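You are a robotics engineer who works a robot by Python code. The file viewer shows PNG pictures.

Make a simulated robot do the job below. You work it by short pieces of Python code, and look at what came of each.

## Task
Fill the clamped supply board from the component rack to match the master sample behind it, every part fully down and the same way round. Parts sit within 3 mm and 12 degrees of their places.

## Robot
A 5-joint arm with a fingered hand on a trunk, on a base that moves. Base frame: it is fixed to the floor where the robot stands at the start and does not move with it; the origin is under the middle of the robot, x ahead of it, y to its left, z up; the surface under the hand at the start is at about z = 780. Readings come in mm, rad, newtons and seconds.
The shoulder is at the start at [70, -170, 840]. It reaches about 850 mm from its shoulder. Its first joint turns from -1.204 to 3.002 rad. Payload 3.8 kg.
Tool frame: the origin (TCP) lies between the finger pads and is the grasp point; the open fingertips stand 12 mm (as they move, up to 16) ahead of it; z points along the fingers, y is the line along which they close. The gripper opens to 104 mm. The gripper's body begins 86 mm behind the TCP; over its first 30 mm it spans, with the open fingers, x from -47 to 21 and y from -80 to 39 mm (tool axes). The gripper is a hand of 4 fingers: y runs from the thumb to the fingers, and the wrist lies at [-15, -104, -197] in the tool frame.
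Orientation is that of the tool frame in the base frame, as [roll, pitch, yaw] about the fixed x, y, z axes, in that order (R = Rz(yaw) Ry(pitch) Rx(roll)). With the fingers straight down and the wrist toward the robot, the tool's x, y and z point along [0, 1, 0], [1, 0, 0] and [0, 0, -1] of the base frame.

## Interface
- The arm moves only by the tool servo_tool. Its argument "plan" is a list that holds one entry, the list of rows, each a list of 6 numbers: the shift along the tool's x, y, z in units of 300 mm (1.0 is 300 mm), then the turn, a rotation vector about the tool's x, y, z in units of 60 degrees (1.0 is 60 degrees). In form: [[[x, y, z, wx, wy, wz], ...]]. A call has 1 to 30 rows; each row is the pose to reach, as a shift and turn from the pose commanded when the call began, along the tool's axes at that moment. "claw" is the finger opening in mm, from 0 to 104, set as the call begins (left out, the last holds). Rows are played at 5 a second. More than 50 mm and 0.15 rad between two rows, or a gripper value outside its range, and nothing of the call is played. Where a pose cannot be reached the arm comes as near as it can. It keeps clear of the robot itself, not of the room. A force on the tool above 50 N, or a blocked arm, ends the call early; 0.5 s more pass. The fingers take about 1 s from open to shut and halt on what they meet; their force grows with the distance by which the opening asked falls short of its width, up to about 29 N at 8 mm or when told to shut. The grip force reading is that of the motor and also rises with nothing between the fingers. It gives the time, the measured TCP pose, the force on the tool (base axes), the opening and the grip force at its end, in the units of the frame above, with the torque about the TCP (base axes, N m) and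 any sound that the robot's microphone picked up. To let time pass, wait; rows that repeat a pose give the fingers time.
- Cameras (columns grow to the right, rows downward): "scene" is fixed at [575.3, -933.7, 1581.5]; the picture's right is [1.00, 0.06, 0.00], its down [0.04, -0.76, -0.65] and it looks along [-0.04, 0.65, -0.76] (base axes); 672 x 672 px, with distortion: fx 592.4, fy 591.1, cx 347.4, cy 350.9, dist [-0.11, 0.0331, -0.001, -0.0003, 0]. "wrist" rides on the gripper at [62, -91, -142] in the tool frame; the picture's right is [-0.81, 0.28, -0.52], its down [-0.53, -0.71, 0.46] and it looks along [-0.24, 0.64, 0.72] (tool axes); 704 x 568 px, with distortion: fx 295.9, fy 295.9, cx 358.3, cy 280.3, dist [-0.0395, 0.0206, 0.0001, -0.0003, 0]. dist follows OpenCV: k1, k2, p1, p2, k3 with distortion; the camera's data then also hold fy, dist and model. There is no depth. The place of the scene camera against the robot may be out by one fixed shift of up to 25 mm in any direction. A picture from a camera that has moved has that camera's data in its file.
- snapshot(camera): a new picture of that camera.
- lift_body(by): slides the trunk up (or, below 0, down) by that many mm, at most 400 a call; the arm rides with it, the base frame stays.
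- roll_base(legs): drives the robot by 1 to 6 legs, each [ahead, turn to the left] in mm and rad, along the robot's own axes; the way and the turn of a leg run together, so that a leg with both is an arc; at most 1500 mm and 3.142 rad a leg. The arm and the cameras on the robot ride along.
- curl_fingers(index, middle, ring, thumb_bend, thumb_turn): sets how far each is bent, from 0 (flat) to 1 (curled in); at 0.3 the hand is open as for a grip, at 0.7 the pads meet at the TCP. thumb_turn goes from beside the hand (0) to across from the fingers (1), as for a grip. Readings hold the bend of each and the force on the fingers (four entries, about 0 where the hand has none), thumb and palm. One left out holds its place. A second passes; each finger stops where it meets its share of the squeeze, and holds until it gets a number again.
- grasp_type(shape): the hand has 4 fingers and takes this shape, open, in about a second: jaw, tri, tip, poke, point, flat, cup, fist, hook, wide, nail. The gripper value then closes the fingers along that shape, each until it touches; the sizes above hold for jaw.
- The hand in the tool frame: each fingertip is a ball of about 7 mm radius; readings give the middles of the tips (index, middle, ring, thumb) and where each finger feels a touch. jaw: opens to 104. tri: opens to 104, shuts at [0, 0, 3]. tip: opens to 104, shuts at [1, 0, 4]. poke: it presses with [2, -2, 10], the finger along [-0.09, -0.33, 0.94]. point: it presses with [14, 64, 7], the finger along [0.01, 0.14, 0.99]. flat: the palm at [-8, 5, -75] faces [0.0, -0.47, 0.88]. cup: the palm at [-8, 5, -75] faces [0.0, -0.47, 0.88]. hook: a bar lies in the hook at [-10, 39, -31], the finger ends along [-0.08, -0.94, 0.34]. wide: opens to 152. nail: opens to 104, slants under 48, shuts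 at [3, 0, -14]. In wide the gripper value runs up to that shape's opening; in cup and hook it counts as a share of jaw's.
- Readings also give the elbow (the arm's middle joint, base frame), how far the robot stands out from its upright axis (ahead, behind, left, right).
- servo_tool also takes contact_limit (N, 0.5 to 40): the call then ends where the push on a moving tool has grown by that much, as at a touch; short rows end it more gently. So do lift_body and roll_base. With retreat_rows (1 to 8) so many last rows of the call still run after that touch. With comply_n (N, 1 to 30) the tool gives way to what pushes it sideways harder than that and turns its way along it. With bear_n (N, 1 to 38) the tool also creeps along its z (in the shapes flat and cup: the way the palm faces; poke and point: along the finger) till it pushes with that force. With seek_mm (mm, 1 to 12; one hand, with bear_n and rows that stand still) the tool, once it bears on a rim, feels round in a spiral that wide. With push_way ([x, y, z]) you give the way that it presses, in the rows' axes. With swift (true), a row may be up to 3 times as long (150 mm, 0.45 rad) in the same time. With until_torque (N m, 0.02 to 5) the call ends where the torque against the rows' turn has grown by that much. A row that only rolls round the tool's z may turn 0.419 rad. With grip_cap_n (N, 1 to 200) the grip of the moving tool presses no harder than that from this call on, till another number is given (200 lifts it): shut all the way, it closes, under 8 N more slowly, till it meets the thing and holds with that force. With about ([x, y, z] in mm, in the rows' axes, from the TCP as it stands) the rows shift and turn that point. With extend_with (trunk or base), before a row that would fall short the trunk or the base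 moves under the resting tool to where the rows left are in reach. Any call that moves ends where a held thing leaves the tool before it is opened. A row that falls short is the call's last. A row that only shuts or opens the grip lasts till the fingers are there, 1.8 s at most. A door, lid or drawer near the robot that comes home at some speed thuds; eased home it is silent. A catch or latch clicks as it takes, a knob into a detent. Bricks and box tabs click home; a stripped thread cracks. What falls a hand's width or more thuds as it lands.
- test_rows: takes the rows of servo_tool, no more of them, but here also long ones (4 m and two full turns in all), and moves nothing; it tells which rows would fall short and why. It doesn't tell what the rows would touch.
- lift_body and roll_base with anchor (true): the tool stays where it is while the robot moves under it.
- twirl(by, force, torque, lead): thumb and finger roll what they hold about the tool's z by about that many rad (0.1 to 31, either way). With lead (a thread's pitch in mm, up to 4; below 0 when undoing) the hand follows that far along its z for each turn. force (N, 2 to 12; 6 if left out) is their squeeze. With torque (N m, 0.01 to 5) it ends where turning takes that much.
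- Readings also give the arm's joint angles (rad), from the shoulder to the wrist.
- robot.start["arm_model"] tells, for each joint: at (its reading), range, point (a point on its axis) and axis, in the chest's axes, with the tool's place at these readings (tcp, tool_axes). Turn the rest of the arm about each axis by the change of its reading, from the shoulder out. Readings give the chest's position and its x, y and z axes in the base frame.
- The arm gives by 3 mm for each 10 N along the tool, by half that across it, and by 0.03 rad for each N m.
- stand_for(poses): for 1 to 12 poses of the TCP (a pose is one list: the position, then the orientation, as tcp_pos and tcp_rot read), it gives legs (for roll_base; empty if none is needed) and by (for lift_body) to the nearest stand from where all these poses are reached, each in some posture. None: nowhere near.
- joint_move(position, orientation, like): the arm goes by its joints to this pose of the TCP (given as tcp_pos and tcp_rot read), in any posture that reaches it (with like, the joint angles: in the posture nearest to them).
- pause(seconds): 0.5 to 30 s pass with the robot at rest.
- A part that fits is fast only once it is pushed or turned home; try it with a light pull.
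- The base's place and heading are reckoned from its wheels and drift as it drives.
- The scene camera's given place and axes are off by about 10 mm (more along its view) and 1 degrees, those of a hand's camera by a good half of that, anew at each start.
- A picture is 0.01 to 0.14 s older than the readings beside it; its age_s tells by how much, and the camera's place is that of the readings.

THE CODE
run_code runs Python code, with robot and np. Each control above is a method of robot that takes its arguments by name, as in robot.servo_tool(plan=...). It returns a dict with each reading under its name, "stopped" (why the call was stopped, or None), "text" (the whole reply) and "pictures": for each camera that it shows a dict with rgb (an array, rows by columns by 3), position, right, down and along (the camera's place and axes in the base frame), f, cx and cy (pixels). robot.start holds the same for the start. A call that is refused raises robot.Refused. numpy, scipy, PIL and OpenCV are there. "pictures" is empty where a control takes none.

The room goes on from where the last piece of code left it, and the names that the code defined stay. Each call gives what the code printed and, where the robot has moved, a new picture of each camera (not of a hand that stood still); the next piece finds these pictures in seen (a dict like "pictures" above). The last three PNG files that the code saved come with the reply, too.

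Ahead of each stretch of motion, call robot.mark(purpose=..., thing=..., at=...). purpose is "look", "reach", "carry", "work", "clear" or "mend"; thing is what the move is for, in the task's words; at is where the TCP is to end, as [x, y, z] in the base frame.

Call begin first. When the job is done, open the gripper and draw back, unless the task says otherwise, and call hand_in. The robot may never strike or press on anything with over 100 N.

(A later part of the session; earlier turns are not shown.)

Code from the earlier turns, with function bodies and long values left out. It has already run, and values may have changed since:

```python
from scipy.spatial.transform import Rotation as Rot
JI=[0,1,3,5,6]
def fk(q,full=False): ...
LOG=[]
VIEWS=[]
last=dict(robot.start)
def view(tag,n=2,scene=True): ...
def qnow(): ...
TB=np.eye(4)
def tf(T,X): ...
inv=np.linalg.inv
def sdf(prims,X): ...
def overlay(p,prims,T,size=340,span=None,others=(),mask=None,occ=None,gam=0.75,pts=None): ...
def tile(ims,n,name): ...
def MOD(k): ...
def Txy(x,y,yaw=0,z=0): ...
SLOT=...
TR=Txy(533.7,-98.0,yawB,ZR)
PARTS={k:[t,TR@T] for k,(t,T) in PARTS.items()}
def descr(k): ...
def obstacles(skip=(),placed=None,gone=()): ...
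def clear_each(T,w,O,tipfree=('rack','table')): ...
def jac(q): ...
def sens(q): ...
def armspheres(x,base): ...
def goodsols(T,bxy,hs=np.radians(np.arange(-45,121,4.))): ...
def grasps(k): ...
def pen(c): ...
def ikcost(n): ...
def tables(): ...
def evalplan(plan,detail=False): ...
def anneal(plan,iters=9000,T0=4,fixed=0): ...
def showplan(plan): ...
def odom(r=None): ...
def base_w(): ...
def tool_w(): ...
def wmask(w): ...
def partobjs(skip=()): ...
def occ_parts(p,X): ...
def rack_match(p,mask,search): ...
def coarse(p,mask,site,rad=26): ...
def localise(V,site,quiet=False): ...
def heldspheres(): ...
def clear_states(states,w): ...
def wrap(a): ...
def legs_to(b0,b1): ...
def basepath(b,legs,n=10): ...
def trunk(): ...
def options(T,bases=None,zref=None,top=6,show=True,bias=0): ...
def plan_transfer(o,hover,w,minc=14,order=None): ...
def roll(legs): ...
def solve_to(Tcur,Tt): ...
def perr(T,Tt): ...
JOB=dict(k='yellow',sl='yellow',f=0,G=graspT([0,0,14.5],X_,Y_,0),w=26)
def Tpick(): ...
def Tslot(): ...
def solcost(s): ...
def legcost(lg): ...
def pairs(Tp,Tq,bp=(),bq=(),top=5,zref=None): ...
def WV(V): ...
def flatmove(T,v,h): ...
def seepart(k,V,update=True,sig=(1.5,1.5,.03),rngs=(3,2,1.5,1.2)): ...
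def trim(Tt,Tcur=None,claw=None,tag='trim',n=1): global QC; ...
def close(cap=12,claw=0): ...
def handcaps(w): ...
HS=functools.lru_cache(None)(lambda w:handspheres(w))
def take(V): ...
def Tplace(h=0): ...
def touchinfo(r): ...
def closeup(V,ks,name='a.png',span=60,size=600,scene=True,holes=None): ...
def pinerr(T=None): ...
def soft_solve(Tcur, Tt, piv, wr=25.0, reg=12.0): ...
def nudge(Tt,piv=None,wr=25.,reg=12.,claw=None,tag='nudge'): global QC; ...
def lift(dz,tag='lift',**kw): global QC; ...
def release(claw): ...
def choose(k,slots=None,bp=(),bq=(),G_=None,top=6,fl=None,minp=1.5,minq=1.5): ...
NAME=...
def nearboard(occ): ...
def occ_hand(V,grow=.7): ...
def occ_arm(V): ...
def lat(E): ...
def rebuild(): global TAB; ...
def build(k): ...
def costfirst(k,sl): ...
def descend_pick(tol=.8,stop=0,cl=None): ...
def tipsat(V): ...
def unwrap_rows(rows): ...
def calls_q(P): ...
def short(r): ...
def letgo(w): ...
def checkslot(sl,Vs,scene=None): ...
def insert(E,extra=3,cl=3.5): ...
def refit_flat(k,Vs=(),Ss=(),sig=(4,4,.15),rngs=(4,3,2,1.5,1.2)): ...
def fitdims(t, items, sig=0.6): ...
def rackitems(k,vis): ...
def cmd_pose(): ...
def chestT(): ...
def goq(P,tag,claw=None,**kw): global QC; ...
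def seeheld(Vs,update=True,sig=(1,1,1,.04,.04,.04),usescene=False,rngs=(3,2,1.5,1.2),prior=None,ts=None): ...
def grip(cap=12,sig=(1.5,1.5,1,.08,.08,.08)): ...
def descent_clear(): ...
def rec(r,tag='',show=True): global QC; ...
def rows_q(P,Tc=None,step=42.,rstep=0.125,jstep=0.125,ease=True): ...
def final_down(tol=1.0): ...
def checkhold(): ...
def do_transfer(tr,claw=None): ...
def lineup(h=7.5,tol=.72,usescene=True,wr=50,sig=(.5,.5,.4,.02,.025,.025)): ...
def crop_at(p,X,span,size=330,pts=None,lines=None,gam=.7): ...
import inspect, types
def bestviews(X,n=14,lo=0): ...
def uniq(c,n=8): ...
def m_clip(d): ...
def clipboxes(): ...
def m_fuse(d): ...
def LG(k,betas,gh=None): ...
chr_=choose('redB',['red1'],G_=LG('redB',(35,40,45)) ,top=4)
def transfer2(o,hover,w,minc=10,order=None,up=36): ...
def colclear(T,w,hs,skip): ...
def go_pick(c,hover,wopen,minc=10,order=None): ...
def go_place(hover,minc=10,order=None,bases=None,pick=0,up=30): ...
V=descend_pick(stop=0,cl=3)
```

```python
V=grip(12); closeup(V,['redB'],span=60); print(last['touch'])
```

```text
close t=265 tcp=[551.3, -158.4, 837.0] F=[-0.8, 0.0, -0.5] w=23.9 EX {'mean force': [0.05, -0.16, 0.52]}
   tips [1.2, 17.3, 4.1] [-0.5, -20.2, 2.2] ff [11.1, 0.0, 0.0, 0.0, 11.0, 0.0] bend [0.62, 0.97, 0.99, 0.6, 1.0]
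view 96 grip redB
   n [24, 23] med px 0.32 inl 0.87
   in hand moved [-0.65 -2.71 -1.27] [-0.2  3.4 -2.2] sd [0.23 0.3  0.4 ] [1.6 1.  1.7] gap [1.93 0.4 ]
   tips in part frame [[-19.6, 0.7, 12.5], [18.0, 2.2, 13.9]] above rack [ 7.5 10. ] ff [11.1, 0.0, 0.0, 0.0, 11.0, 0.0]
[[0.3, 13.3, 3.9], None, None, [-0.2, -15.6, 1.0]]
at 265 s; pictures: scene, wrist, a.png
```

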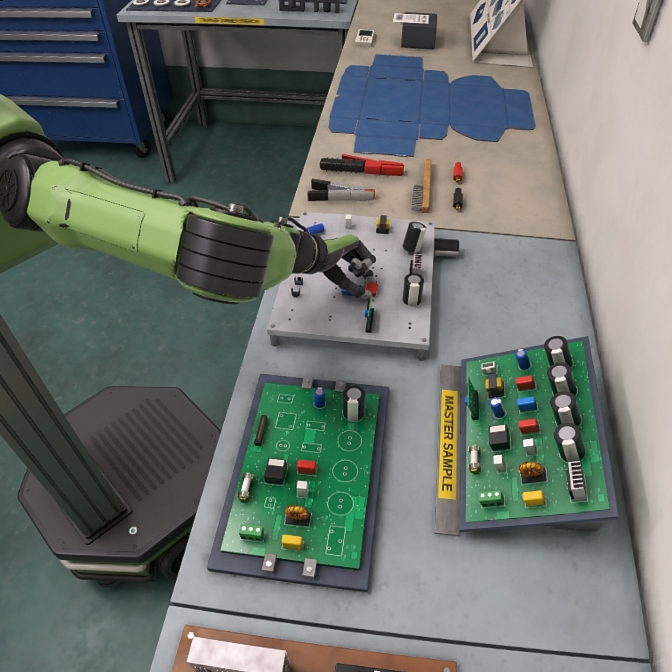

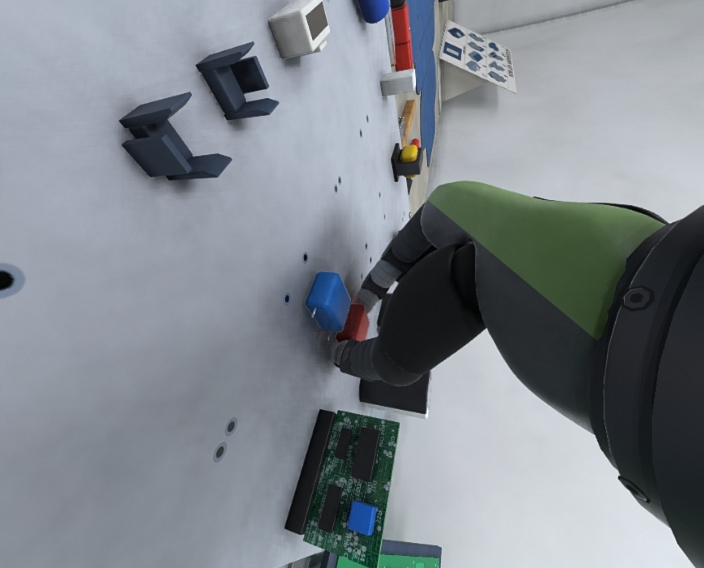

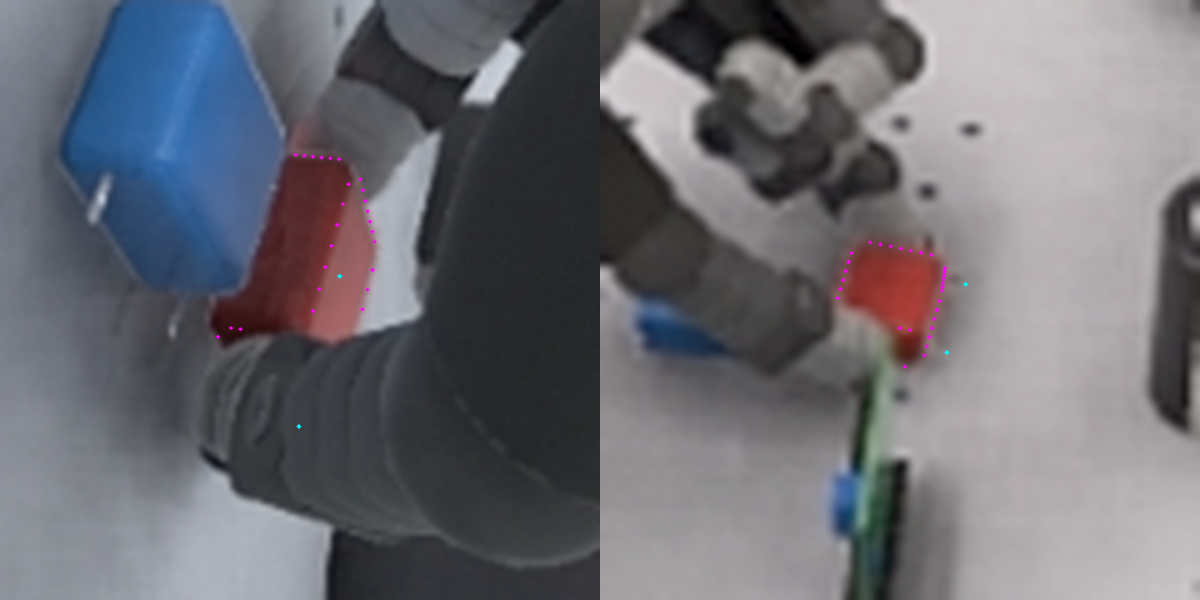

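```python
JOB['ts']=3
V=go_place(28); seeheld([V],True,usescene=True,sig=(1.5,1.5,1.5,.08,.08,.08)); E=pinerr(); closeup(V,['redB'],span=60,holes=True); print(last['fingertips'],last['finger forces'])
```

```text
0 c5.3 base [ -61. -232.] h15 q [-0.66  1.71  1.91 -0.03  2.46] z1114 dq0.048 dz14 [[0.0, -0.58]]
1 c5.6 base [ -61. -232.] h18 q [-0.69  1.58  1.86 -0.02  2.37] z1150 dq0.048 dz13 [[0.0, -0.53]]
transfer: trunk +60 to 1175, hover 61, order ba, clear (17.6, 'card', 1) rows 15 max tcp z 898
   column {'table': 20.0, 'rack': 20.0, 'bigB': 24.0}
lift t=267 tcp=[552.2, -158.6, 896.0] F=[-0.8, -0.2, -0.5] w=23.9
roll t=269 tcp=[492.3, -500.1, 896.4] F=[-0.4, 0.1, 0.4] w=23.9
arm t=272 tcp=[481.9, -432.3, 876.3] F=[-0.4, 0.6, -0.1] w=23.9
lower t=273 tcp=[480.8, -431.1, 844.0] F=[-0.3, -0.5, -0.6] w=23.9
view 97 hover slot red1
loc: rack 14 board 62 med 0.08 px; shift [ -1.6 -10.    0.2] rot [ 0.11  0.02 -0.82] tcp [ 488.9 -436.6  844. ]
   n [37, 0] med px 0.18 inl 0.81
   in hand moved [ 0.67 -0.1  -0.05] [-1.1 -2.9  1.4] sd [0.37 0.72 1.  ] [1.5 1.1 1. ] gap [1.48 0.28]
   pins off (slot frame) [[0.33, -0.83, 28.88], [0.32, -1.4, 28.92]] tilt/yaw [ 2.9 -0.1 -1.4]
[[-0.6, 16.8, 3.4], [-7.8, -3.0, -57.5], [-25.5, -5.5, -65.0], [-0.5, -20.2, 2.2]] [10.8, 0.0, 0.0, 0.0, 10.7, 0.1]
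at 273 s; pictures: scene, wrist, a.png
```

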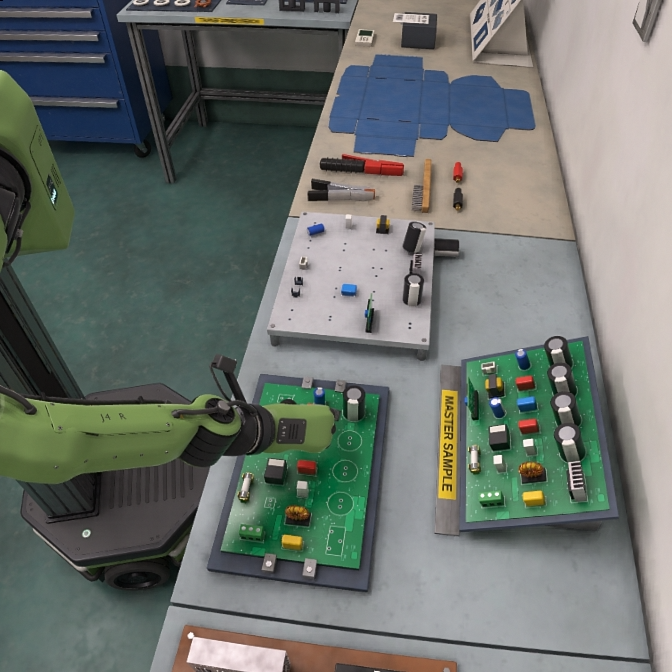

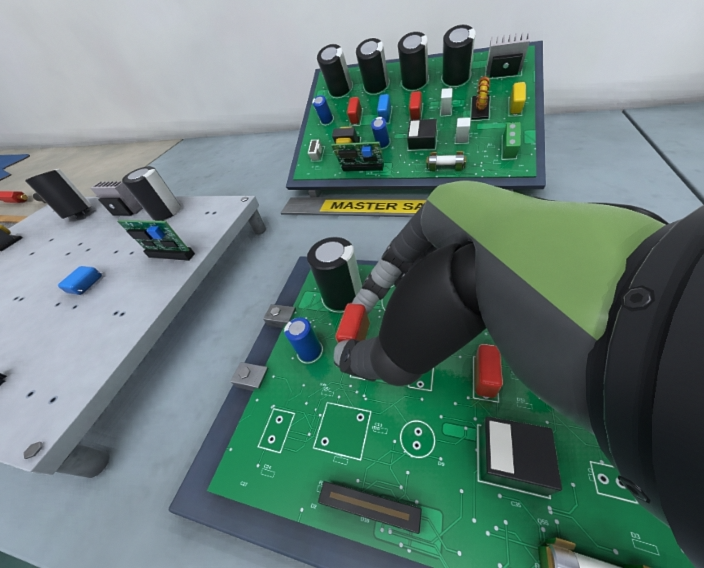

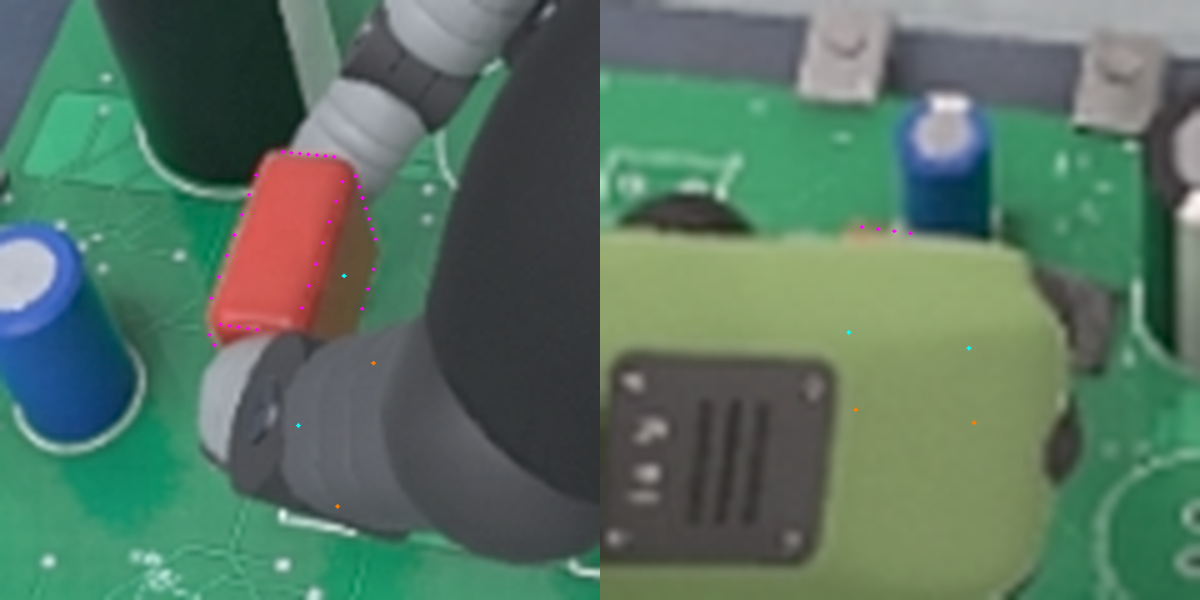

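```python
JOB['ts']=1.0
seeheld([VIEWS[96],V],True,usescene=True,sig=(1,1,1,.04,.04,.04)); E=pinerr()
V,E=lineup()
closeup(V,['redB'],span=60,holes=True)
```

```text
n [19, 24, 37, 0] med px 0.20 inl 0.86
   in hand moved [ 0.06 -0.31 -0.25] [0.3 0.1 0.2] sd [0.13 0.23 0.28] [0.9 0.8 0.8] gap [ 1.78 -0.01]
   pins off (slot frame) [[0.73, -0.74, 29.06], [0.73, -1.3, 29.23]] tilt/yaw [ 2.8 -0.5 -1.4]
   descent clearance {'pcb': 8.8}
nudge dq [18.8, -35.0, -31.3, 69.0, -17.1] got [17.0, -35.0, -31.0, 71.0, -14.0] dz -25.5 F [0.5, -0.2, 0.1] 
down t=276 tcp=[483.8, -433.8, 820.6] F=[-0.1, -0.1, -0.3] w=23.9
view 98 over red1
loc: rack 14 board 57 med 0.08 px; shift [-1.3  0.9  0.4] rot [ 0.05  0.02 -0.05] tcp [ 490.2 -437.8  821.6]
   n [36, 8] med px 0.21 inl 0.93
   in hand moved [ 0.    0.19 -0.06] [-0.3 -0.9 -0.3] sd [0.15 0.25 0.32] [0.9 0.9 0.8] gap [1.59 0.17]
   pins off (slot frame) [[-1.0, -0.41, 6.93], [-1.0, -0.54, 6.87]] tilt/yaw [ 1.1  0.1 -0.3]
nudge dq [-2.5, -3.2, -1.2, 2.0, 0.6] got [-2.0, -6.0, 0.0, 0.0, -5.0] dz 2.0 F [-0.4, -0.5, 0.3] 
view 99 over red1
   pins off (slot frame) [[0.05, 0.14, 5.44], [0.05, 0.02, 5.38]] tilt/yaw [ 1.1  0.1 -0.3]
at 276 s; pictures: scene, wrist, a.png
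```

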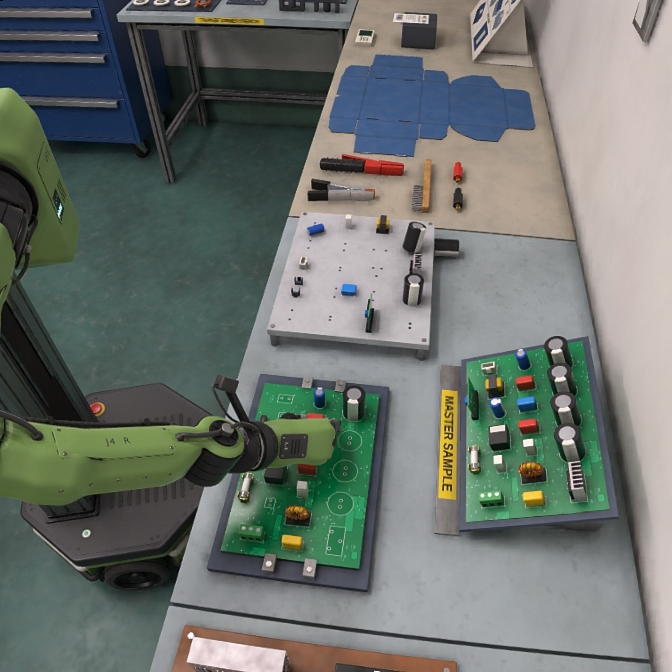

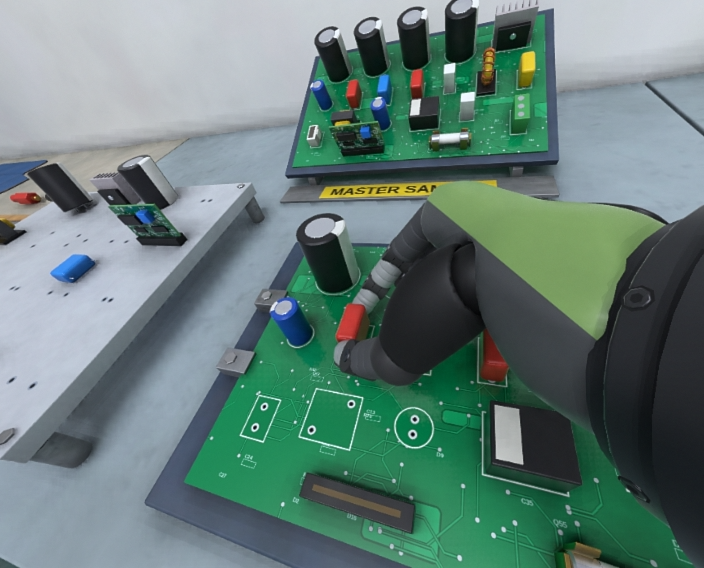

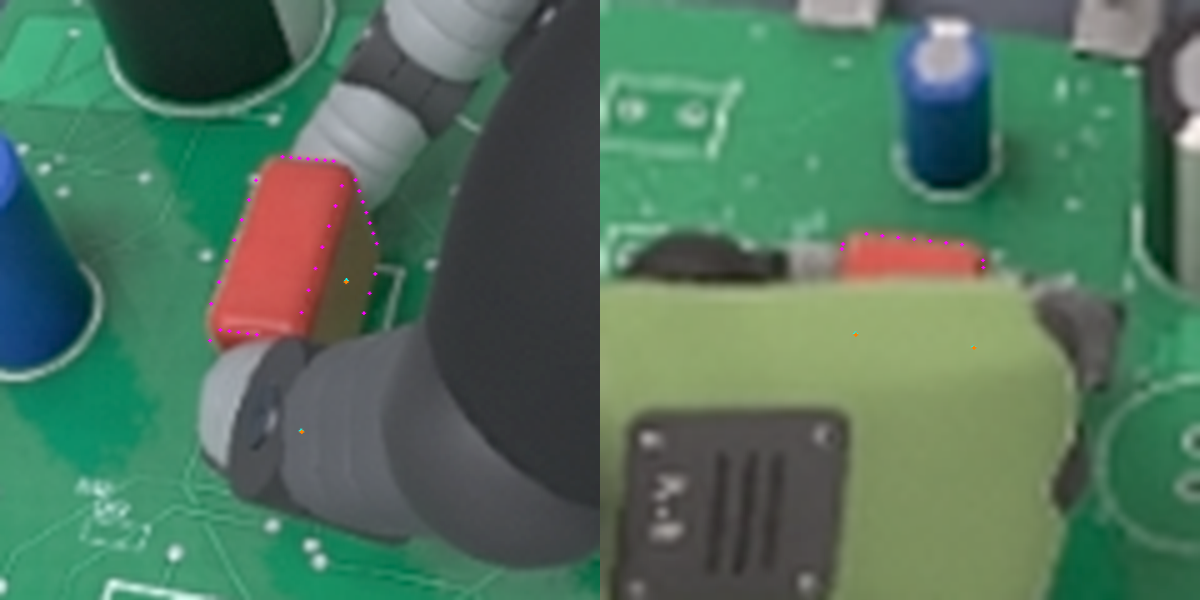

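```python
V,E=insert(E,cl=3.5); closeup(V,['redB'],span=60,holes=True)
```

```text
insert t=278 tcp=[480.6, -434.9, 816.1] F=[0.2, -1.1, 1.7] w=23.9 STOPPED: the force on the tool changed by as much as was asked; the commanded p
view 100 in red1
   pins off (slot frame) [[0.34, 0.74, 0.63], [0.34, 0.62, 0.57]] tilt/yaw [ 1.1  0.2 -0.3]
   n [36, 11] med px 0.18 inl 0.98
   in hand moved [0.19 0.22 0.13] [-1.1 -0.5  0.1] sd [0.23 0.42 0.58] [1.2 1.3 0.8] gap [1.36 0.22]
at 278 s; pictures: scene, wrist, a.png
```

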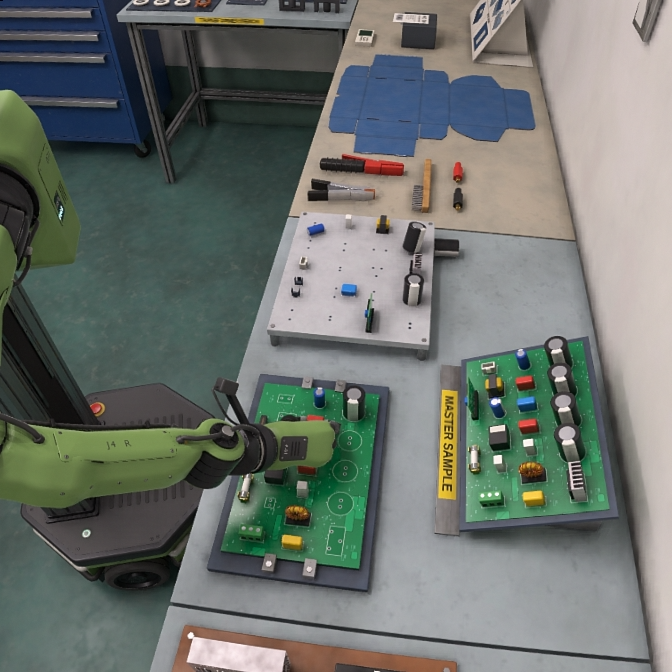

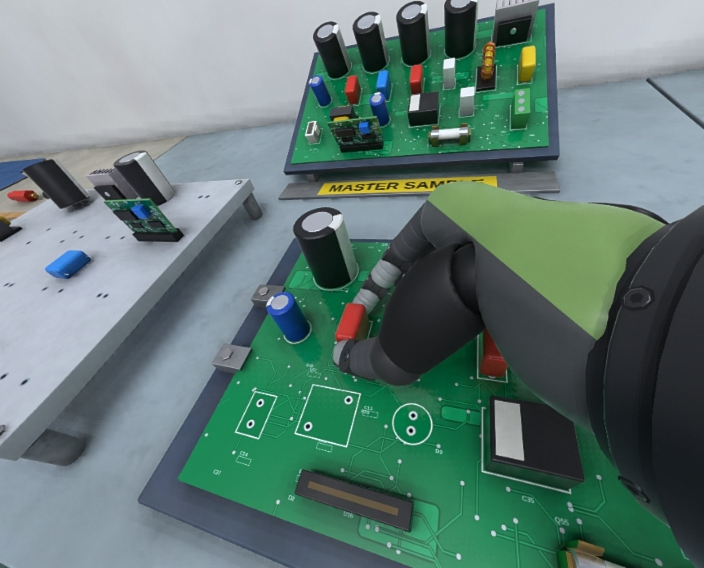

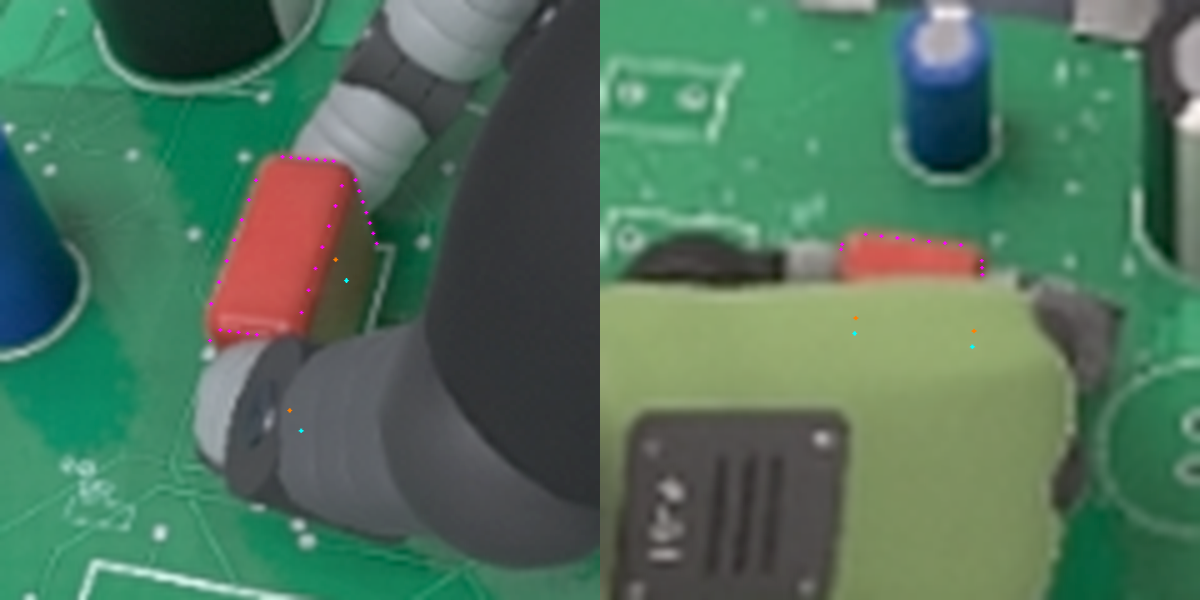

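```python
V=letgo(35)
refit_flat('bluef',[VIEWS[i] for i in(94,95,96)],[VIEWS[-1]],sig=(1,1,.03),rngs=(2,1.5,1.2))
for gh in(13,14.5,15.5):
    print('gh',gh); ch=choose('bluef',['bluef'],G_=LG('bluef',(26,30,33,36),gh),top=4,minp=-5,minq=-5)
```

```text
open t=279 tcp=[480.4, -434.9, 816.1] F=[0.4, -0.7, -0.6] w=35.6 EX {'mean force': [-0.01, -0.08, 0.29]}
view 101 released red1
red1 vs master place: mm [0.2 0.1 0.9] deg [ 0.5 -1.  -0.5] sd [0.3 0.2 0.4]
bluef moved [0.9  0.41] 2.3 deg sd [0.08 0.06]
gh 13
0 c28.5 ('L', -1, 33) bluef f180 clr blue1 2.7 / redA 1.0 | [ -61. -233.] h90 [-0.32  0.75  1.24 -1.79  1.14] z1366 -> [ -61. -233.] h39 [-0.68  0.94  1.17  0.3   1.83] z1368
1 c34.8 ('L', -1, 36) bluef f180 clr rack 6.7 / redA -1.0 | [ -61. -233.] h87 [-0.32  0.77  1.34 -1.82  1.14] z1354 -> [ -61. -233.] h36 [-0.69  1.    1.25  0.3   1.89] z1342
2 c39.4 ('L', -1, 30) bluef f180 clr blue1 -4.6 / redA 3.0 | [ -61. -233.] h93 [-0.31  0.73  1.13 -1.75  1.14] z1377 -> [ -61. -233.] h39 [-0.69  0.95  1.22  0.22  1.81] z1371
3 c45.0 ('L', -1, 30) bluef f0 clr blue1 -4.6 / redB 3.0 | [ -61. -233.] h90 [-0.32  0.77  1.28 -1.86  1.1 ] z1347 -> [ -61. -233.] h30 [ 0.75  0.45  0.24 -1.8  -2.83] z1340
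gh 14.5
0 c23.3 ('L', -1, 33) bluef f180 clr blue1 3.2 / redA 2.4 | [ -61. -233.] h90 [-0.31  0.75  1.24 -1.79  1.14] z1365 -> [ -61. -233.] h39 [-0.68  0.94  1.17  0.3   1.83] z1370
1 c29.3 ('L', -1, 36) bluef f180 clr rack 6.7 / redA 0.4 | [ -61. -233.] h87 [-0.31  0.77  1.35 -1.82  1.14] z1353 -> [ -61. -233.] h36 [-0.69  1.    1.25  0.3   1.89] z1343
2 c36.8 ('L', -1, 30) bluef f180 clr blue1 -3.9 / redA 4.5 | [ -61. -233.] h93 [-0.31  0.73  1.14 -1.76  1.14] z1376 -> [ -61. -233.] h39 [-0.69  0.95  1.22  0.22  1.81] z1372
3 c42.4 ('L', -1, 30) bluef f0 clr blue1 -3.9 / redB 4.4 | [ -61. -233.] h90 [-0.32  0.77  1.28 -1.86  1.1 ] z1346 -> [ -61. -233.] h30 [ 0.75  0.45  0.24 -1.8  -2.83] z1341
gh 15.5
0 c22.4 ('L', -1, 33) bluef f180 clr blue1 3.6 / redA 3.4 | [ -61. -233.] h90 [-0.31  0.75  1.25 -1.79  1.14] z1364 -> [ -61. -233.] h39 [-0.68  0.94  1.17  0.3   1.83] z1371
1 c25.8 ('L', -1, 36) bluef f180 clr rack 6.7 / redA 1.4 | [ -61. -233.] h90 [-0.31  0.73  1.21 -1.72  1.18] z1382 -> [ -61. -233.] h39 [-0.66  0.93  1.13  0.37  1.85] z1368
2 c35.0 ('L', -1, 30) bluef f180 clr blue1 -3.4 / redA 5.4 | [ -61. -233.] h93 [-0.31  0.73  1.14 -1.76  1.13] z1375 -> [ -61. -233.] h39 [-0.69  0.95  1.22  0.22  1.81] z1373
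3 c40.6 ('L', -1, 30) bluef f0 clr blue1 -3.4 / redB 5.4 | [ -61. -233.] h90 [-0.32  0.77  1.28 -1.86  1.1 ] z1345 -> [ -61. -233.] h30 [ 0.75  0.45  0.24 -1.8  -2.83] z1342
at 279 s; pictures: scene, wrist
```

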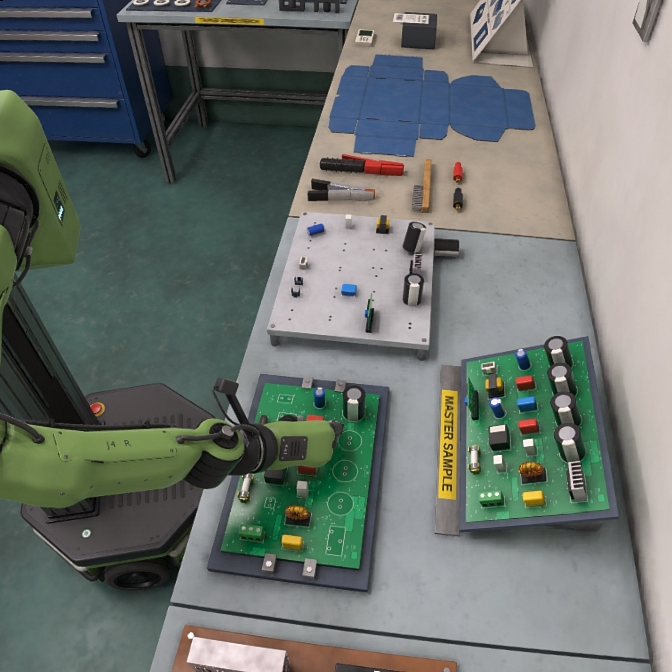

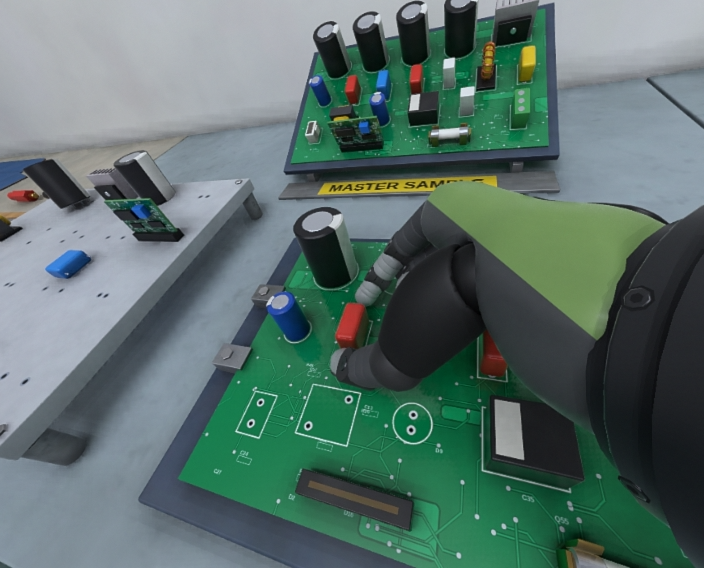

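```python
refit_flat('bluef',[VIEWS[i] for i in(96,97,98,101)],[VIEWS[-1],VIEWS[97]],sig=(1.5,1.5,.06),rngs=(3,2,1.5,1.2))
print(inv(TR)@PARTS['bluef'][1])
ch=choose('bluef',['bluef'],G_=LG('bluef',(33,34,35),15.2),top=4,minp=-5,minq=-5)
def nearest(T,w,k):
    P,Rr,K=HS(int(round(w))); pr,To=obstacles()[k]; d=sdf(pr,tf(inv(To),tf(T,P)))-Rr; i=d.argmin(); return round(float(d[i]),1),P[i].round(),K[i]
c=ch[0]; Tp=PARTS['bluef'][1]@c['G']; Tq=TB@SLOT['bluef'][1]@Txy(0,0,c['f'])@c['G']
for k in('blue1','conn','whiteS','rack','rclips','card'): print(k,nearest(Tp,38,k))
for k in('redA','redB','relay','whiteL','toroid','pcb'): print(k,nearest(Tq,25,k),nearest(Tq,34,k))
tile([overlay(WV(VIEWS[i]),MOD('bluef'),PARTS['bluef'][1],400) for i in(96,97,101)],3,'a.png')
```

```text
bluef moved [-0.44  0.69] -2.4 deg sd [0.06 0.09]
[[ -1.     0.     0.01 -10.06]
 [  0.01   0.     1.   -70.99]
 [  0.     1.     0.     6.  ]
 [  0.     0.     0.     1.  ]]
0 c22.2 ('L', -1, 34) bluef f180 clr blue1 6.0 / redA 2.4 | [ -61. -233.] h90 [-0.27  0.73  1.17 -1.76  1.15] z1377 -> [ -61. -233.] h39 [-0.67  0.93  1.16  0.32  1.84] z1370
1 c22.5 ('L', -1, 33) bluef f180 clr blue1 3.6 / redA 3.1 | [ -61. -233.] h90 [-0.27  0.74  1.18 -1.78  1.14] z1370 -> [ -61. -233.] h39 [-0.68  0.94  1.17  0.3   1.83] z1370
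2 c24.6 ('L', -1, 35) bluef f180 clr rack 6.5 / redA 1.8 | [ -61. -233.] h90 [-0.27  0.73  1.16 -1.74  1.17] z1383 -> [ -61. -233.] h39 [-0.67  0.93  1.14  0.35  1.85] z1369
3 c27.4 ('L', -1, 34) bluef f0 clr blue1 6.0 / redB 2.4 | [ -61. -233.] h87 [-0.27  0.77  1.31 -1.87  1.11] z1345 -> [ -61. -233.] h33 [ 0.71  0.48  0.26 -1.82 -2.79] z1341
blue1 (6.0, array([  66., -100., -152.]), np.str_('c'))
conn (42.7, array([  0., -40., -50.]), np.str_('h'))
whiteS (49.3, array([  66., -100., -152.]), np.str_('c'))
rack (0.8, array([  0., -27.,   3.]), np.str_('t'))
rclips (41.7, array([  0., -37., -17.]), np.str_('h'))
card (41.7, array([ 0., 26.,  4.]), np.str_('i'))
redA (2.4, array([-28.,  15., -34.]), np.str_('h')) (2.4, array([-28.,  15., -34.]), np.str_('h'))
redB (29.9, array([  0., -20.,   3.]), np.str_('t')) (31.1, array([  0., -25.,   3.]), np.str_('t'))
relay (15.9, array([  0., -32., -21.]), np.str_('h')) (15.9, array([  0., -36., -21.]), np.str_('h'))
whiteL (17.1, array([-28.,  10., -34.]), np.str_('h')) (17.1, array([-28.,  10., -34.]), np.str_('h'))
toroid (37.4, array([-32.,  13., -90.]), np.str_('h')) (37.4, array([-32.,  13., -90.]), np.str_('h'))
pcb (7.1, array([  0., -20.,   3.]), np.str_('t')) (7.1, array([  0., -25.,   3.]), np.str_('t'))
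Traceback (most recent call last):
  File "code135", line 9, in <module>
    tile([overlay(WV(VIEWS[i]),MOD('bluef'),PARTS['bluef'][1],400) for i in(96,97,101)],3,'a.png')
                               ~~~^^^^^^^^^
  File "code25", line 128, in MOD
    def MOD(k): return MK[k][0](DIM[k])
                       ~~^^^
KeyError: 'bluef'
at 279 s; pictures: none, as the robot has not moved
```

```python
V=go_pick(ch[0],36,38); checkslot('red1',[V],[V]); seepart('bluef',V,False); closeup(V,['bluef'],span=70)
print({k:round(float(v),1) for k,v in colclear(Tpick(),38,np.arange(0,40,5),['bluef']).items() if v<25})
```

```text
transfer: trunk +301 to 1413, hover 36, order ba, clear (28.2, 'bluef', 41) rows 21 max tcp z 1117
lift t=283 tcp=[482.2, -433.3, 1114.3] F=[0.0, -0.3, 0.0] w=35.7
roll t=286 tcp=[272.8, 248.3, 1115.4] F=[0.0, 0.2, -0.2] w=35.7
arm t=287 tcp=[283.7, 240.0, 1094.0] F=[-0.1, 1.0, -0.5] w=37.4 EX {'out of reach, approached as far as the arm can': "row 2 (row 2: the arm can't take that pose from this posture; short by 20.0 mm and 0.07 rad)"}
Traceback (most recent call last):
  File "code127", line 19, in go_pick
    tr['zt']=trunk(); do_transfer(tr,claw=wopen)
                      ~~~~~~~~~~~^^^^^^^^^^^^^^^
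  File "code96", line 13, in do_transfer
    goq(tr['P'],'arm',claw); checkhold()
    ~~~^^^^^^^^^^^^^^^^^^^^
  File "code76", line 12, in goq
    r=rec(robot.servo_tool(plan=[rows],**kw),tag); QC=Q_[-1].copy(); Tc=fk(QC); kw.pop('claw',None)
  File "code90", line 7, in rec
    global QC; QC=qnow(); raise RuntimeError('row fell short: '+str(r[bad[0]]))
                          ^^^^^^^^^^^^^^^^^^^^^^^^^^^^^^^^^^^^^^^^^^^^^^^^^^^^^
RuntimeError: row fell short: row 2 (row 2: the arm can't take that pose from this posture; short by 20.0 mm and 0.07 rad)
at 287 s; pictures: scene, wrist
```

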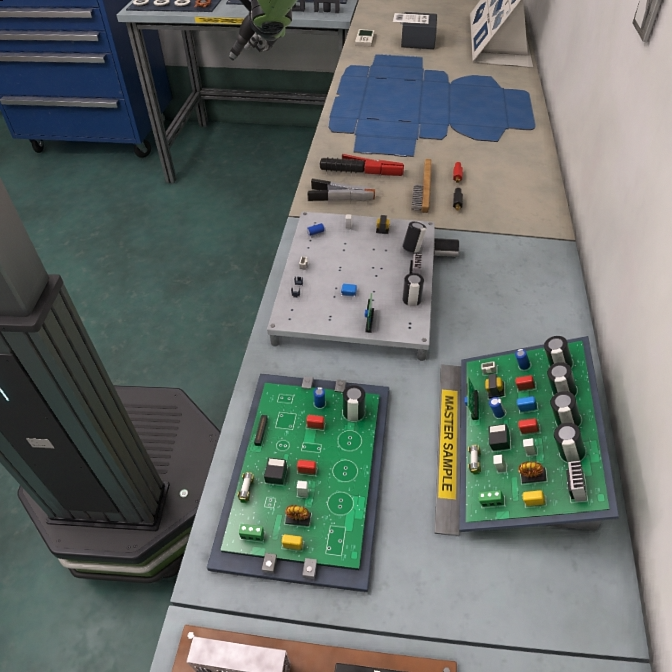

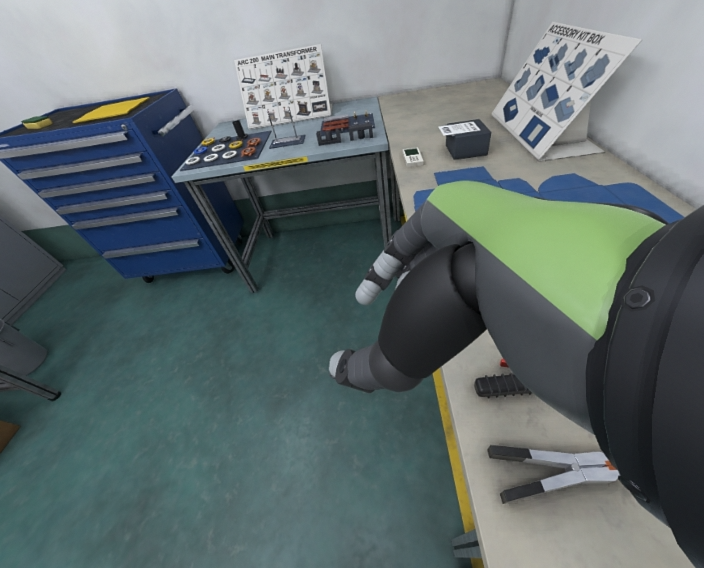

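```python
print(last['text']); print(qnow(), JOB['o'])
print(VIEWS[101]['r']['joint angles'])
print(robot.start['arm_model'])
```

```text
time_s: 287.4
tcp_pos: [283.7, 240.0, 1094.0]
tcp_rot: [-3.14, -0.715, 2.762]
contact_force: [-0.1, 1.0, -0.5]
ft_torque: [-0.02, -0.01, 0.03]
gripper_width: 37.4
grip_force: 0.0
shape: tip
bend: [0.55, 0.93, 0.95, 0.55, 1.0]
finger forces: [0.0, 0.0, 0.1, 0.0, 0.0, 0.0]
fingertips: [[0.6, 26.1, 3.8], [-8.5, -3.9, -47.0], [-25.1, -7.5, -56.2], [0.1, -27.4, 2.7]]
joint angles: [-0.661, 1.621, 0.0, 1.901, 0.0, -0.063, 2.382]
elbow: [437.7, -122.0, 1407.8]
out of reach, approached as far as the arm can: row 2 (row 2: the arm can't take that pose from this posture; short by 20.0 mm and 0.07 rad)
joints allow a turn about the tool's z of: [0.0, 0.0]
trunk travel left (down, up): [-864.0, 76.0]
robot x, y, heading: [-68.6, -230.6, 1.572]
stands out: [512.0, 272.0, 309.0, 571.0]
chest position: [-68.6, -229.9, 1411.1]
chest axes: [[-0.001, 1.0, -0.0001], [-1.0, -0.001, 0.0002], [0.0002, 0.0001, 1.0]]
[-0.66  1.62  1.9  -0.06  2.38] {'b': array([ -61.1 , -232.78,    1.57]), 'q': array([-0.27,  0.73,  1.17, -1.76,  1.15]), 'z': np.float64(1376.581372853381), 'legs': [[0.0, 1.3063818417288342]]}
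[-0.641, 1.667, 0.0, 1.878, 0.0, 0.04, 2.445]
{'at': [2.21604, -0.17436, 0.0, 0.36442, 0.0, -1.9347, 0.17436], 'range': [[-1.15192, 2.96706], [-0.40143, 2.56563], [0.0, 0.0], [0.03491, 2.51327], [0.0, 0.0], [-2.00713, 2.00713], [-3.00197, 3.00197]], 'point': [[70.0, -100.3, 0.1], [70.0, -169.5, 0.1], [150.1, -151.8, 60.4], [319.3, -110.6, 224.9], [391.5, -94.0, 285.0], [491.9, -62.8, 446.6], [525.0, -62.8, 402.7]], 'axis': [[0.0, -1.0, 0.0001], [0.6014, -0.0001, -0.7989], [0.0, 0.0, 0.0], [0.1386, -0.9848, 0.1044], [0.0, 0.0, 0.0], [0.1386, -0.9848, 0.1044], [0.6019, 0.0, -0.7986]], 'slides': [False, False, False, False, False, False, False], 'tcp': [596.3, -47.8, 249.3], 'tool_axes': [[-0.0001, 1.0, -0.0001], [1.0, 0.0001, 0.0001], [0.0001, -0.0001, -1.0]]}
at 287 s; pictures: none, as the robot has not moved
```

```python
for tag,r in LOG[-5:]: print(tag,r['joint angles'],r['tcp_pos'],r['tcp_rot'],r['chest position'],r['robot x, y, heading'])
q0=np.array(LOG[-2][1]['joint angles'])[[0,1,3,5,6]]; q1=JOB['o']['q']; qa=qnow()
_,Qr=rows_q([q0,q1]); B=chestT()
for q in [q0]+list(Qr[:6])+[qa]:
    J=jac(q)[:,:5].copy(); J[:3]/=300; print(q.round(3),(B@fk(q))[:3,3].round(1),np.linalg.svd(J)[1].round(3))
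Tc=inv(B)@cmd_pose(); print(perr(Tc,fk(qa)))
print([ (i,t,r['joint angles'],r.get('out of reach, approached as far as the arm can')) for i,(t,r) in enumerate(LOG) if any('out of reach' in k for k in r)])
```

```text
insert [-0.639, 1.667, 0.0, 1.878, 0.0, 0.04, 2.443] [480.6, -434.9, 816.1] [-3.106, -0.772, 1.488] [-68.3, -230.2, 1111.8] [-68.7, -229.3, 0.266]
open [-0.641, 1.667, 0.0, 1.878, 0.0, 0.04, 2.445] [480.4, -434.9, 816.1] [-3.106, -0.772, 1.488] [-68.4, -230.3, 1111.7] [-68.7, -229.3, 0.266]
lift [-0.639, 1.667, 0.0, 1.878, 0.0, 0.042, 2.445] [482.2, -433.3, 1114.3] [-3.106, -0.772, 1.488] [-68.3, -230.1, 1410.4] [-68.7, -229.3, 0.266]
roll [-0.641, 1.669, 0.0, 1.878, 0.0, 0.04, 2.445] [272.8, 248.3, 1115.4] [-3.108, -0.768, 2.795] [-68.8, -229.5, 1411.1] [-68.6, -230.6, 1.572]
arm [-0.661, 1.621, 0.0, 1.901, 0.0, -0.063, 2.382] [283.7, 240.0, 1094.0] [-3.14, -0.715, 2.762] [-68.6, -229.9, 1411.1] [-68.6, -230.6, 1.572]
[-0.64  1.67  1.88  0.04  2.44] [ -21.3  366.5 1660.3] [2.62 2.22 1.16 0.92 0.09]
[-0.63  1.65  1.86  0.01  2.42] [ -28.9  356.2 1655.2] [2.58 2.19 1.17 0.92 0.09]
[-0.62  1.61  1.84 -0.07  2.37] [ -42.9  334.8 1645.8] [2.5  2.13 1.2  0.92 0.1 ]
[-0.6   1.58  1.81 -0.14  2.32] [ -55.4  312.6 1637.6] [2.41 2.08 1.22 0.92 0.11]
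[-0.59  1.54  1.78 -0.2   2.27] [ -66.6  289.8 1630.7] [2.33 2.02 1.24 0.92 0.12]
[-0.58  1.5   1.75 -0.28  2.22] [ -76.6  266.5 1625.2] [2.24 1.97 1.26 0.92 0.13]
[-0.56  1.47  1.73 -0.35  2.17] [ -85.5  242.9 1621.2] [2.16 1.91 1.27 0.92 0.14]
[-0.66  1.62  1.9  -0.06  2.38] [ -42.   344.5 1642.4] [2.52 2.16 1.18 0.92 0.11]
err mm [-106.64 -326.05 -546.28] deg [ 44.2  -12.4  -27.07]
[(102, 'arm', [-0.702, 1.815, 0.0, 1.662, 0.0, 0.115, 1.223], "row 10 (row 10: the arm can't take that pose from this posture; short by 6.0 mm and 0.052 rad)"), (166, 'arm', [-0.661, 1.621, 0.0, 1.901, 0.0, -0.063, 2.382], "row 2 (row 2: the arm can't take that pose from this posture; short by 20.0 mm and 0.07 rad)")]
at 287 s; pictures: scene, wrist
```

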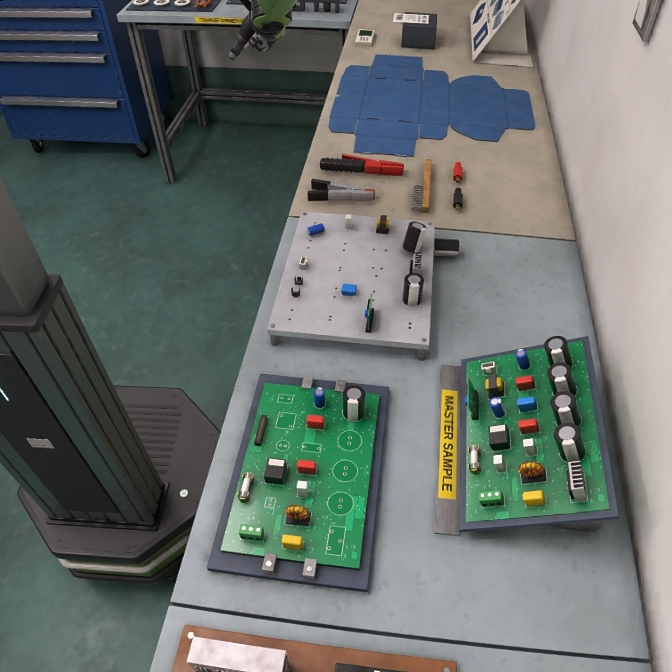

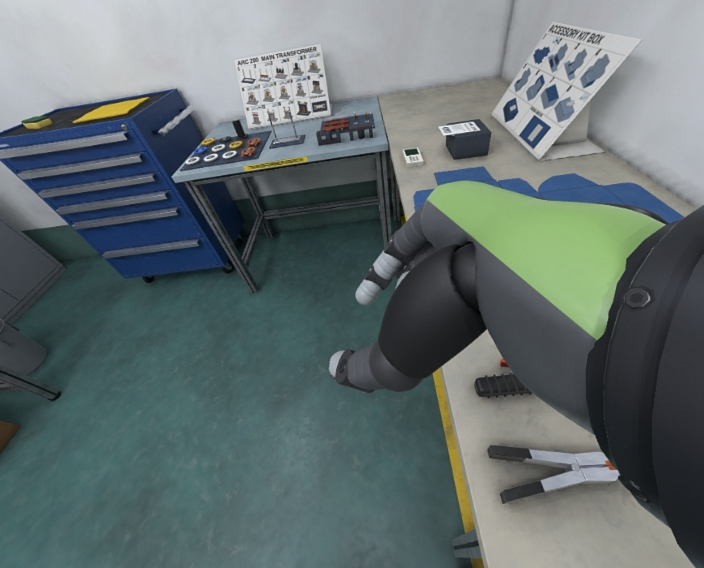

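```python
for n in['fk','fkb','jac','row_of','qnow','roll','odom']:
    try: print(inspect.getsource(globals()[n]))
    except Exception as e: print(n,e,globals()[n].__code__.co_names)
used=set()
def names(co):
    s=set(co.co_names)
    for c_ in co.co_consts:
        if isinstance(c_,types.CodeType): s|=names(c_)
    return s
for n,v in list(globals().items()):
    if isinstance(v,types.FunctionType) and v.__globals__ is globals(): used|=names(v.__code__)
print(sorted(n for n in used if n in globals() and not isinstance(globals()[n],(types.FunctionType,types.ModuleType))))
```

```text
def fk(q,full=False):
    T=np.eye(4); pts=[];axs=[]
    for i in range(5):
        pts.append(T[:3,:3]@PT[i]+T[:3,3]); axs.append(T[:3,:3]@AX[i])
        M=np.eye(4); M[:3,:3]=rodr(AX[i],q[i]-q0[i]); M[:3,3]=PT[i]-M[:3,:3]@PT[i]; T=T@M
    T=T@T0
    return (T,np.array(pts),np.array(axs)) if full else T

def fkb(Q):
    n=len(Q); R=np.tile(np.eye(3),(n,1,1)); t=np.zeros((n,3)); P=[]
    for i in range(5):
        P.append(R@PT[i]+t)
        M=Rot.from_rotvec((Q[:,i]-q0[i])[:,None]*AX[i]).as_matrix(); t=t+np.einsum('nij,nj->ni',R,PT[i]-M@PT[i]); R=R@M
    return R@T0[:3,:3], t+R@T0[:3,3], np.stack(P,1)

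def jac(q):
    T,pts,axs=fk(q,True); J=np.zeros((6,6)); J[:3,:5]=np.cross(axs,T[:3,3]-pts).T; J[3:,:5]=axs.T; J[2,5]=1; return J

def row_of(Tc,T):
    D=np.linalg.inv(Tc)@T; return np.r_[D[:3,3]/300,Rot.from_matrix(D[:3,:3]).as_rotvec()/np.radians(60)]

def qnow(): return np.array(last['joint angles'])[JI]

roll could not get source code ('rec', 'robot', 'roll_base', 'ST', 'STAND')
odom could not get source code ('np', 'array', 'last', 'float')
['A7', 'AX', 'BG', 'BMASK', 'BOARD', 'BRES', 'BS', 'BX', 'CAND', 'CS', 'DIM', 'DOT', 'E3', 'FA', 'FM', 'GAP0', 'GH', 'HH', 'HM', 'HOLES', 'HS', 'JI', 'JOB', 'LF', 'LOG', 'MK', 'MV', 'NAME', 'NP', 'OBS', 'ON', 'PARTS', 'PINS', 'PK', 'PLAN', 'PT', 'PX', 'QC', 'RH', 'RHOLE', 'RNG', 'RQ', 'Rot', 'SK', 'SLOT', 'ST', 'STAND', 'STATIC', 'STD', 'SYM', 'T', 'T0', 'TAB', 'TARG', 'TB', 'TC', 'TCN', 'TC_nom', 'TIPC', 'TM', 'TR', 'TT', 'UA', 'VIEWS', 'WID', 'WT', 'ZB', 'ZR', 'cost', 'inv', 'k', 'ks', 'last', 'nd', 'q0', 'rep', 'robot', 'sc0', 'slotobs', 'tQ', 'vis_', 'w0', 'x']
at 287 s; pictures: none, as the robot has not moved
```

```python
q0=np.array(robot.start['arm_model']['at'])[JI]
def Bof(r):
    B_=np.eye(4); B_[:3,:3]=Rot.from_matrix(np.array(r['chest axes']).T).as_matrix(); B_[:3,3]=r['chest position']; return B_
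for i in(-1,-2,-20,-40,-80):
    r_=LOG[i][1]; print(((Bof(r_)@fk(np.array(r_['joint angles'])[JI]))[:3,3]-r_['tcp_pos']).round(1),end=' ')
print()
qs_=np.array(LOG[-2][1]['joint angles'])[JI]; qe_=JOB['o']['q']; qa=qnow()
_,Qr=rows_q([qs_,qe_]); B=chestT()
for q in [qs_]+list(Qr[:6])+[qa]:
    J=jac(q)[:,:5].copy(); J[:3]/=300; print(q.round(3),(B@fk(q))[:3,3].round(1),np.linalg.svd(J)[1].round(3))
Tc=inv(B)@cmd_pose(); print(perr(Tc,fk(qa))); print(perr(Tc,fk(Qr[1]))); print(perr(fk(qa),fk(Qr[1])))
for i in(100,101,102): print(LOG[i][0],LOG[i][1]['joint angles'],LOG[i][1]['chest position'])
```

```text
[-0.1  0.8  0.4] [ 0.1 -0.4 -0.8] [-0.2  1.8  0.4] [-0.7 -0.4  0.2] [1.2 0.5 0.9] 
[-0.64  1.67  1.88  0.04  2.44] [ 273.1  247.5 1114.7] [2.31 2.02 1.32 0.46 0.43]
[-0.63  1.65  1.86 -0.    2.42] [ 289.6  253.6 1111.1] [2.31 2.06 1.33 0.44 0.42]
[-0.61  1.6   1.83 -0.09  2.35] [ 323.9  263.  1103.9] [2.3  2.14 1.35 0.42 0.4 ]
[-0.6   1.56  1.79 -0.17  2.29] [ 359.5  268.5 1096.3] [2.29 2.21 1.37 0.42 0.35]
[-0.58  1.51  1.76 -0.26  2.23] [ 395.8  269.4 1088. ] [2.32 2.25 1.38 0.41 0.31]
[-0.56  1.47  1.73 -0.35  2.17] [ 432.   265.7 1078.7] [2.39 2.24 1.39 0.42 0.27]
[-0.54  1.42  1.69 -0.44  2.1 ] [ 467.3  257.2 1068.4] [2.46 2.23 1.4  0.42 0.23]
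[-0.66  1.62  1.9  -0.06  2.38] [ 283.6  240.8 1094.4] [2.3  2.06 1.34 0.42 0.41]
err mm [-2.62 -0.48  1.65] deg [-0.11 -0.05  0.07]
err mm [-24.83  39.85  -7.91] deg [3.55 3.16 4.13]
err mm [-22.2   40.33  -9.57] deg [3.66 3.2  4.06]
open [-0.398, 1.265, 0.0, 1.981, 0.0, -1.288, 0.639] [0.0, -0.6, 1129.3]
lift [-0.398, 1.265, 0.0, 1.979, 0.0, -1.288, 0.639] [0.9, -1.3, 1200.2]
arm [-0.702, 1.815, 0.0, 1.662, 0.0, 0.115, 1.223] [0.8, -1.0, 1199.9]
at 287 s; pictures: scene, wrist
```

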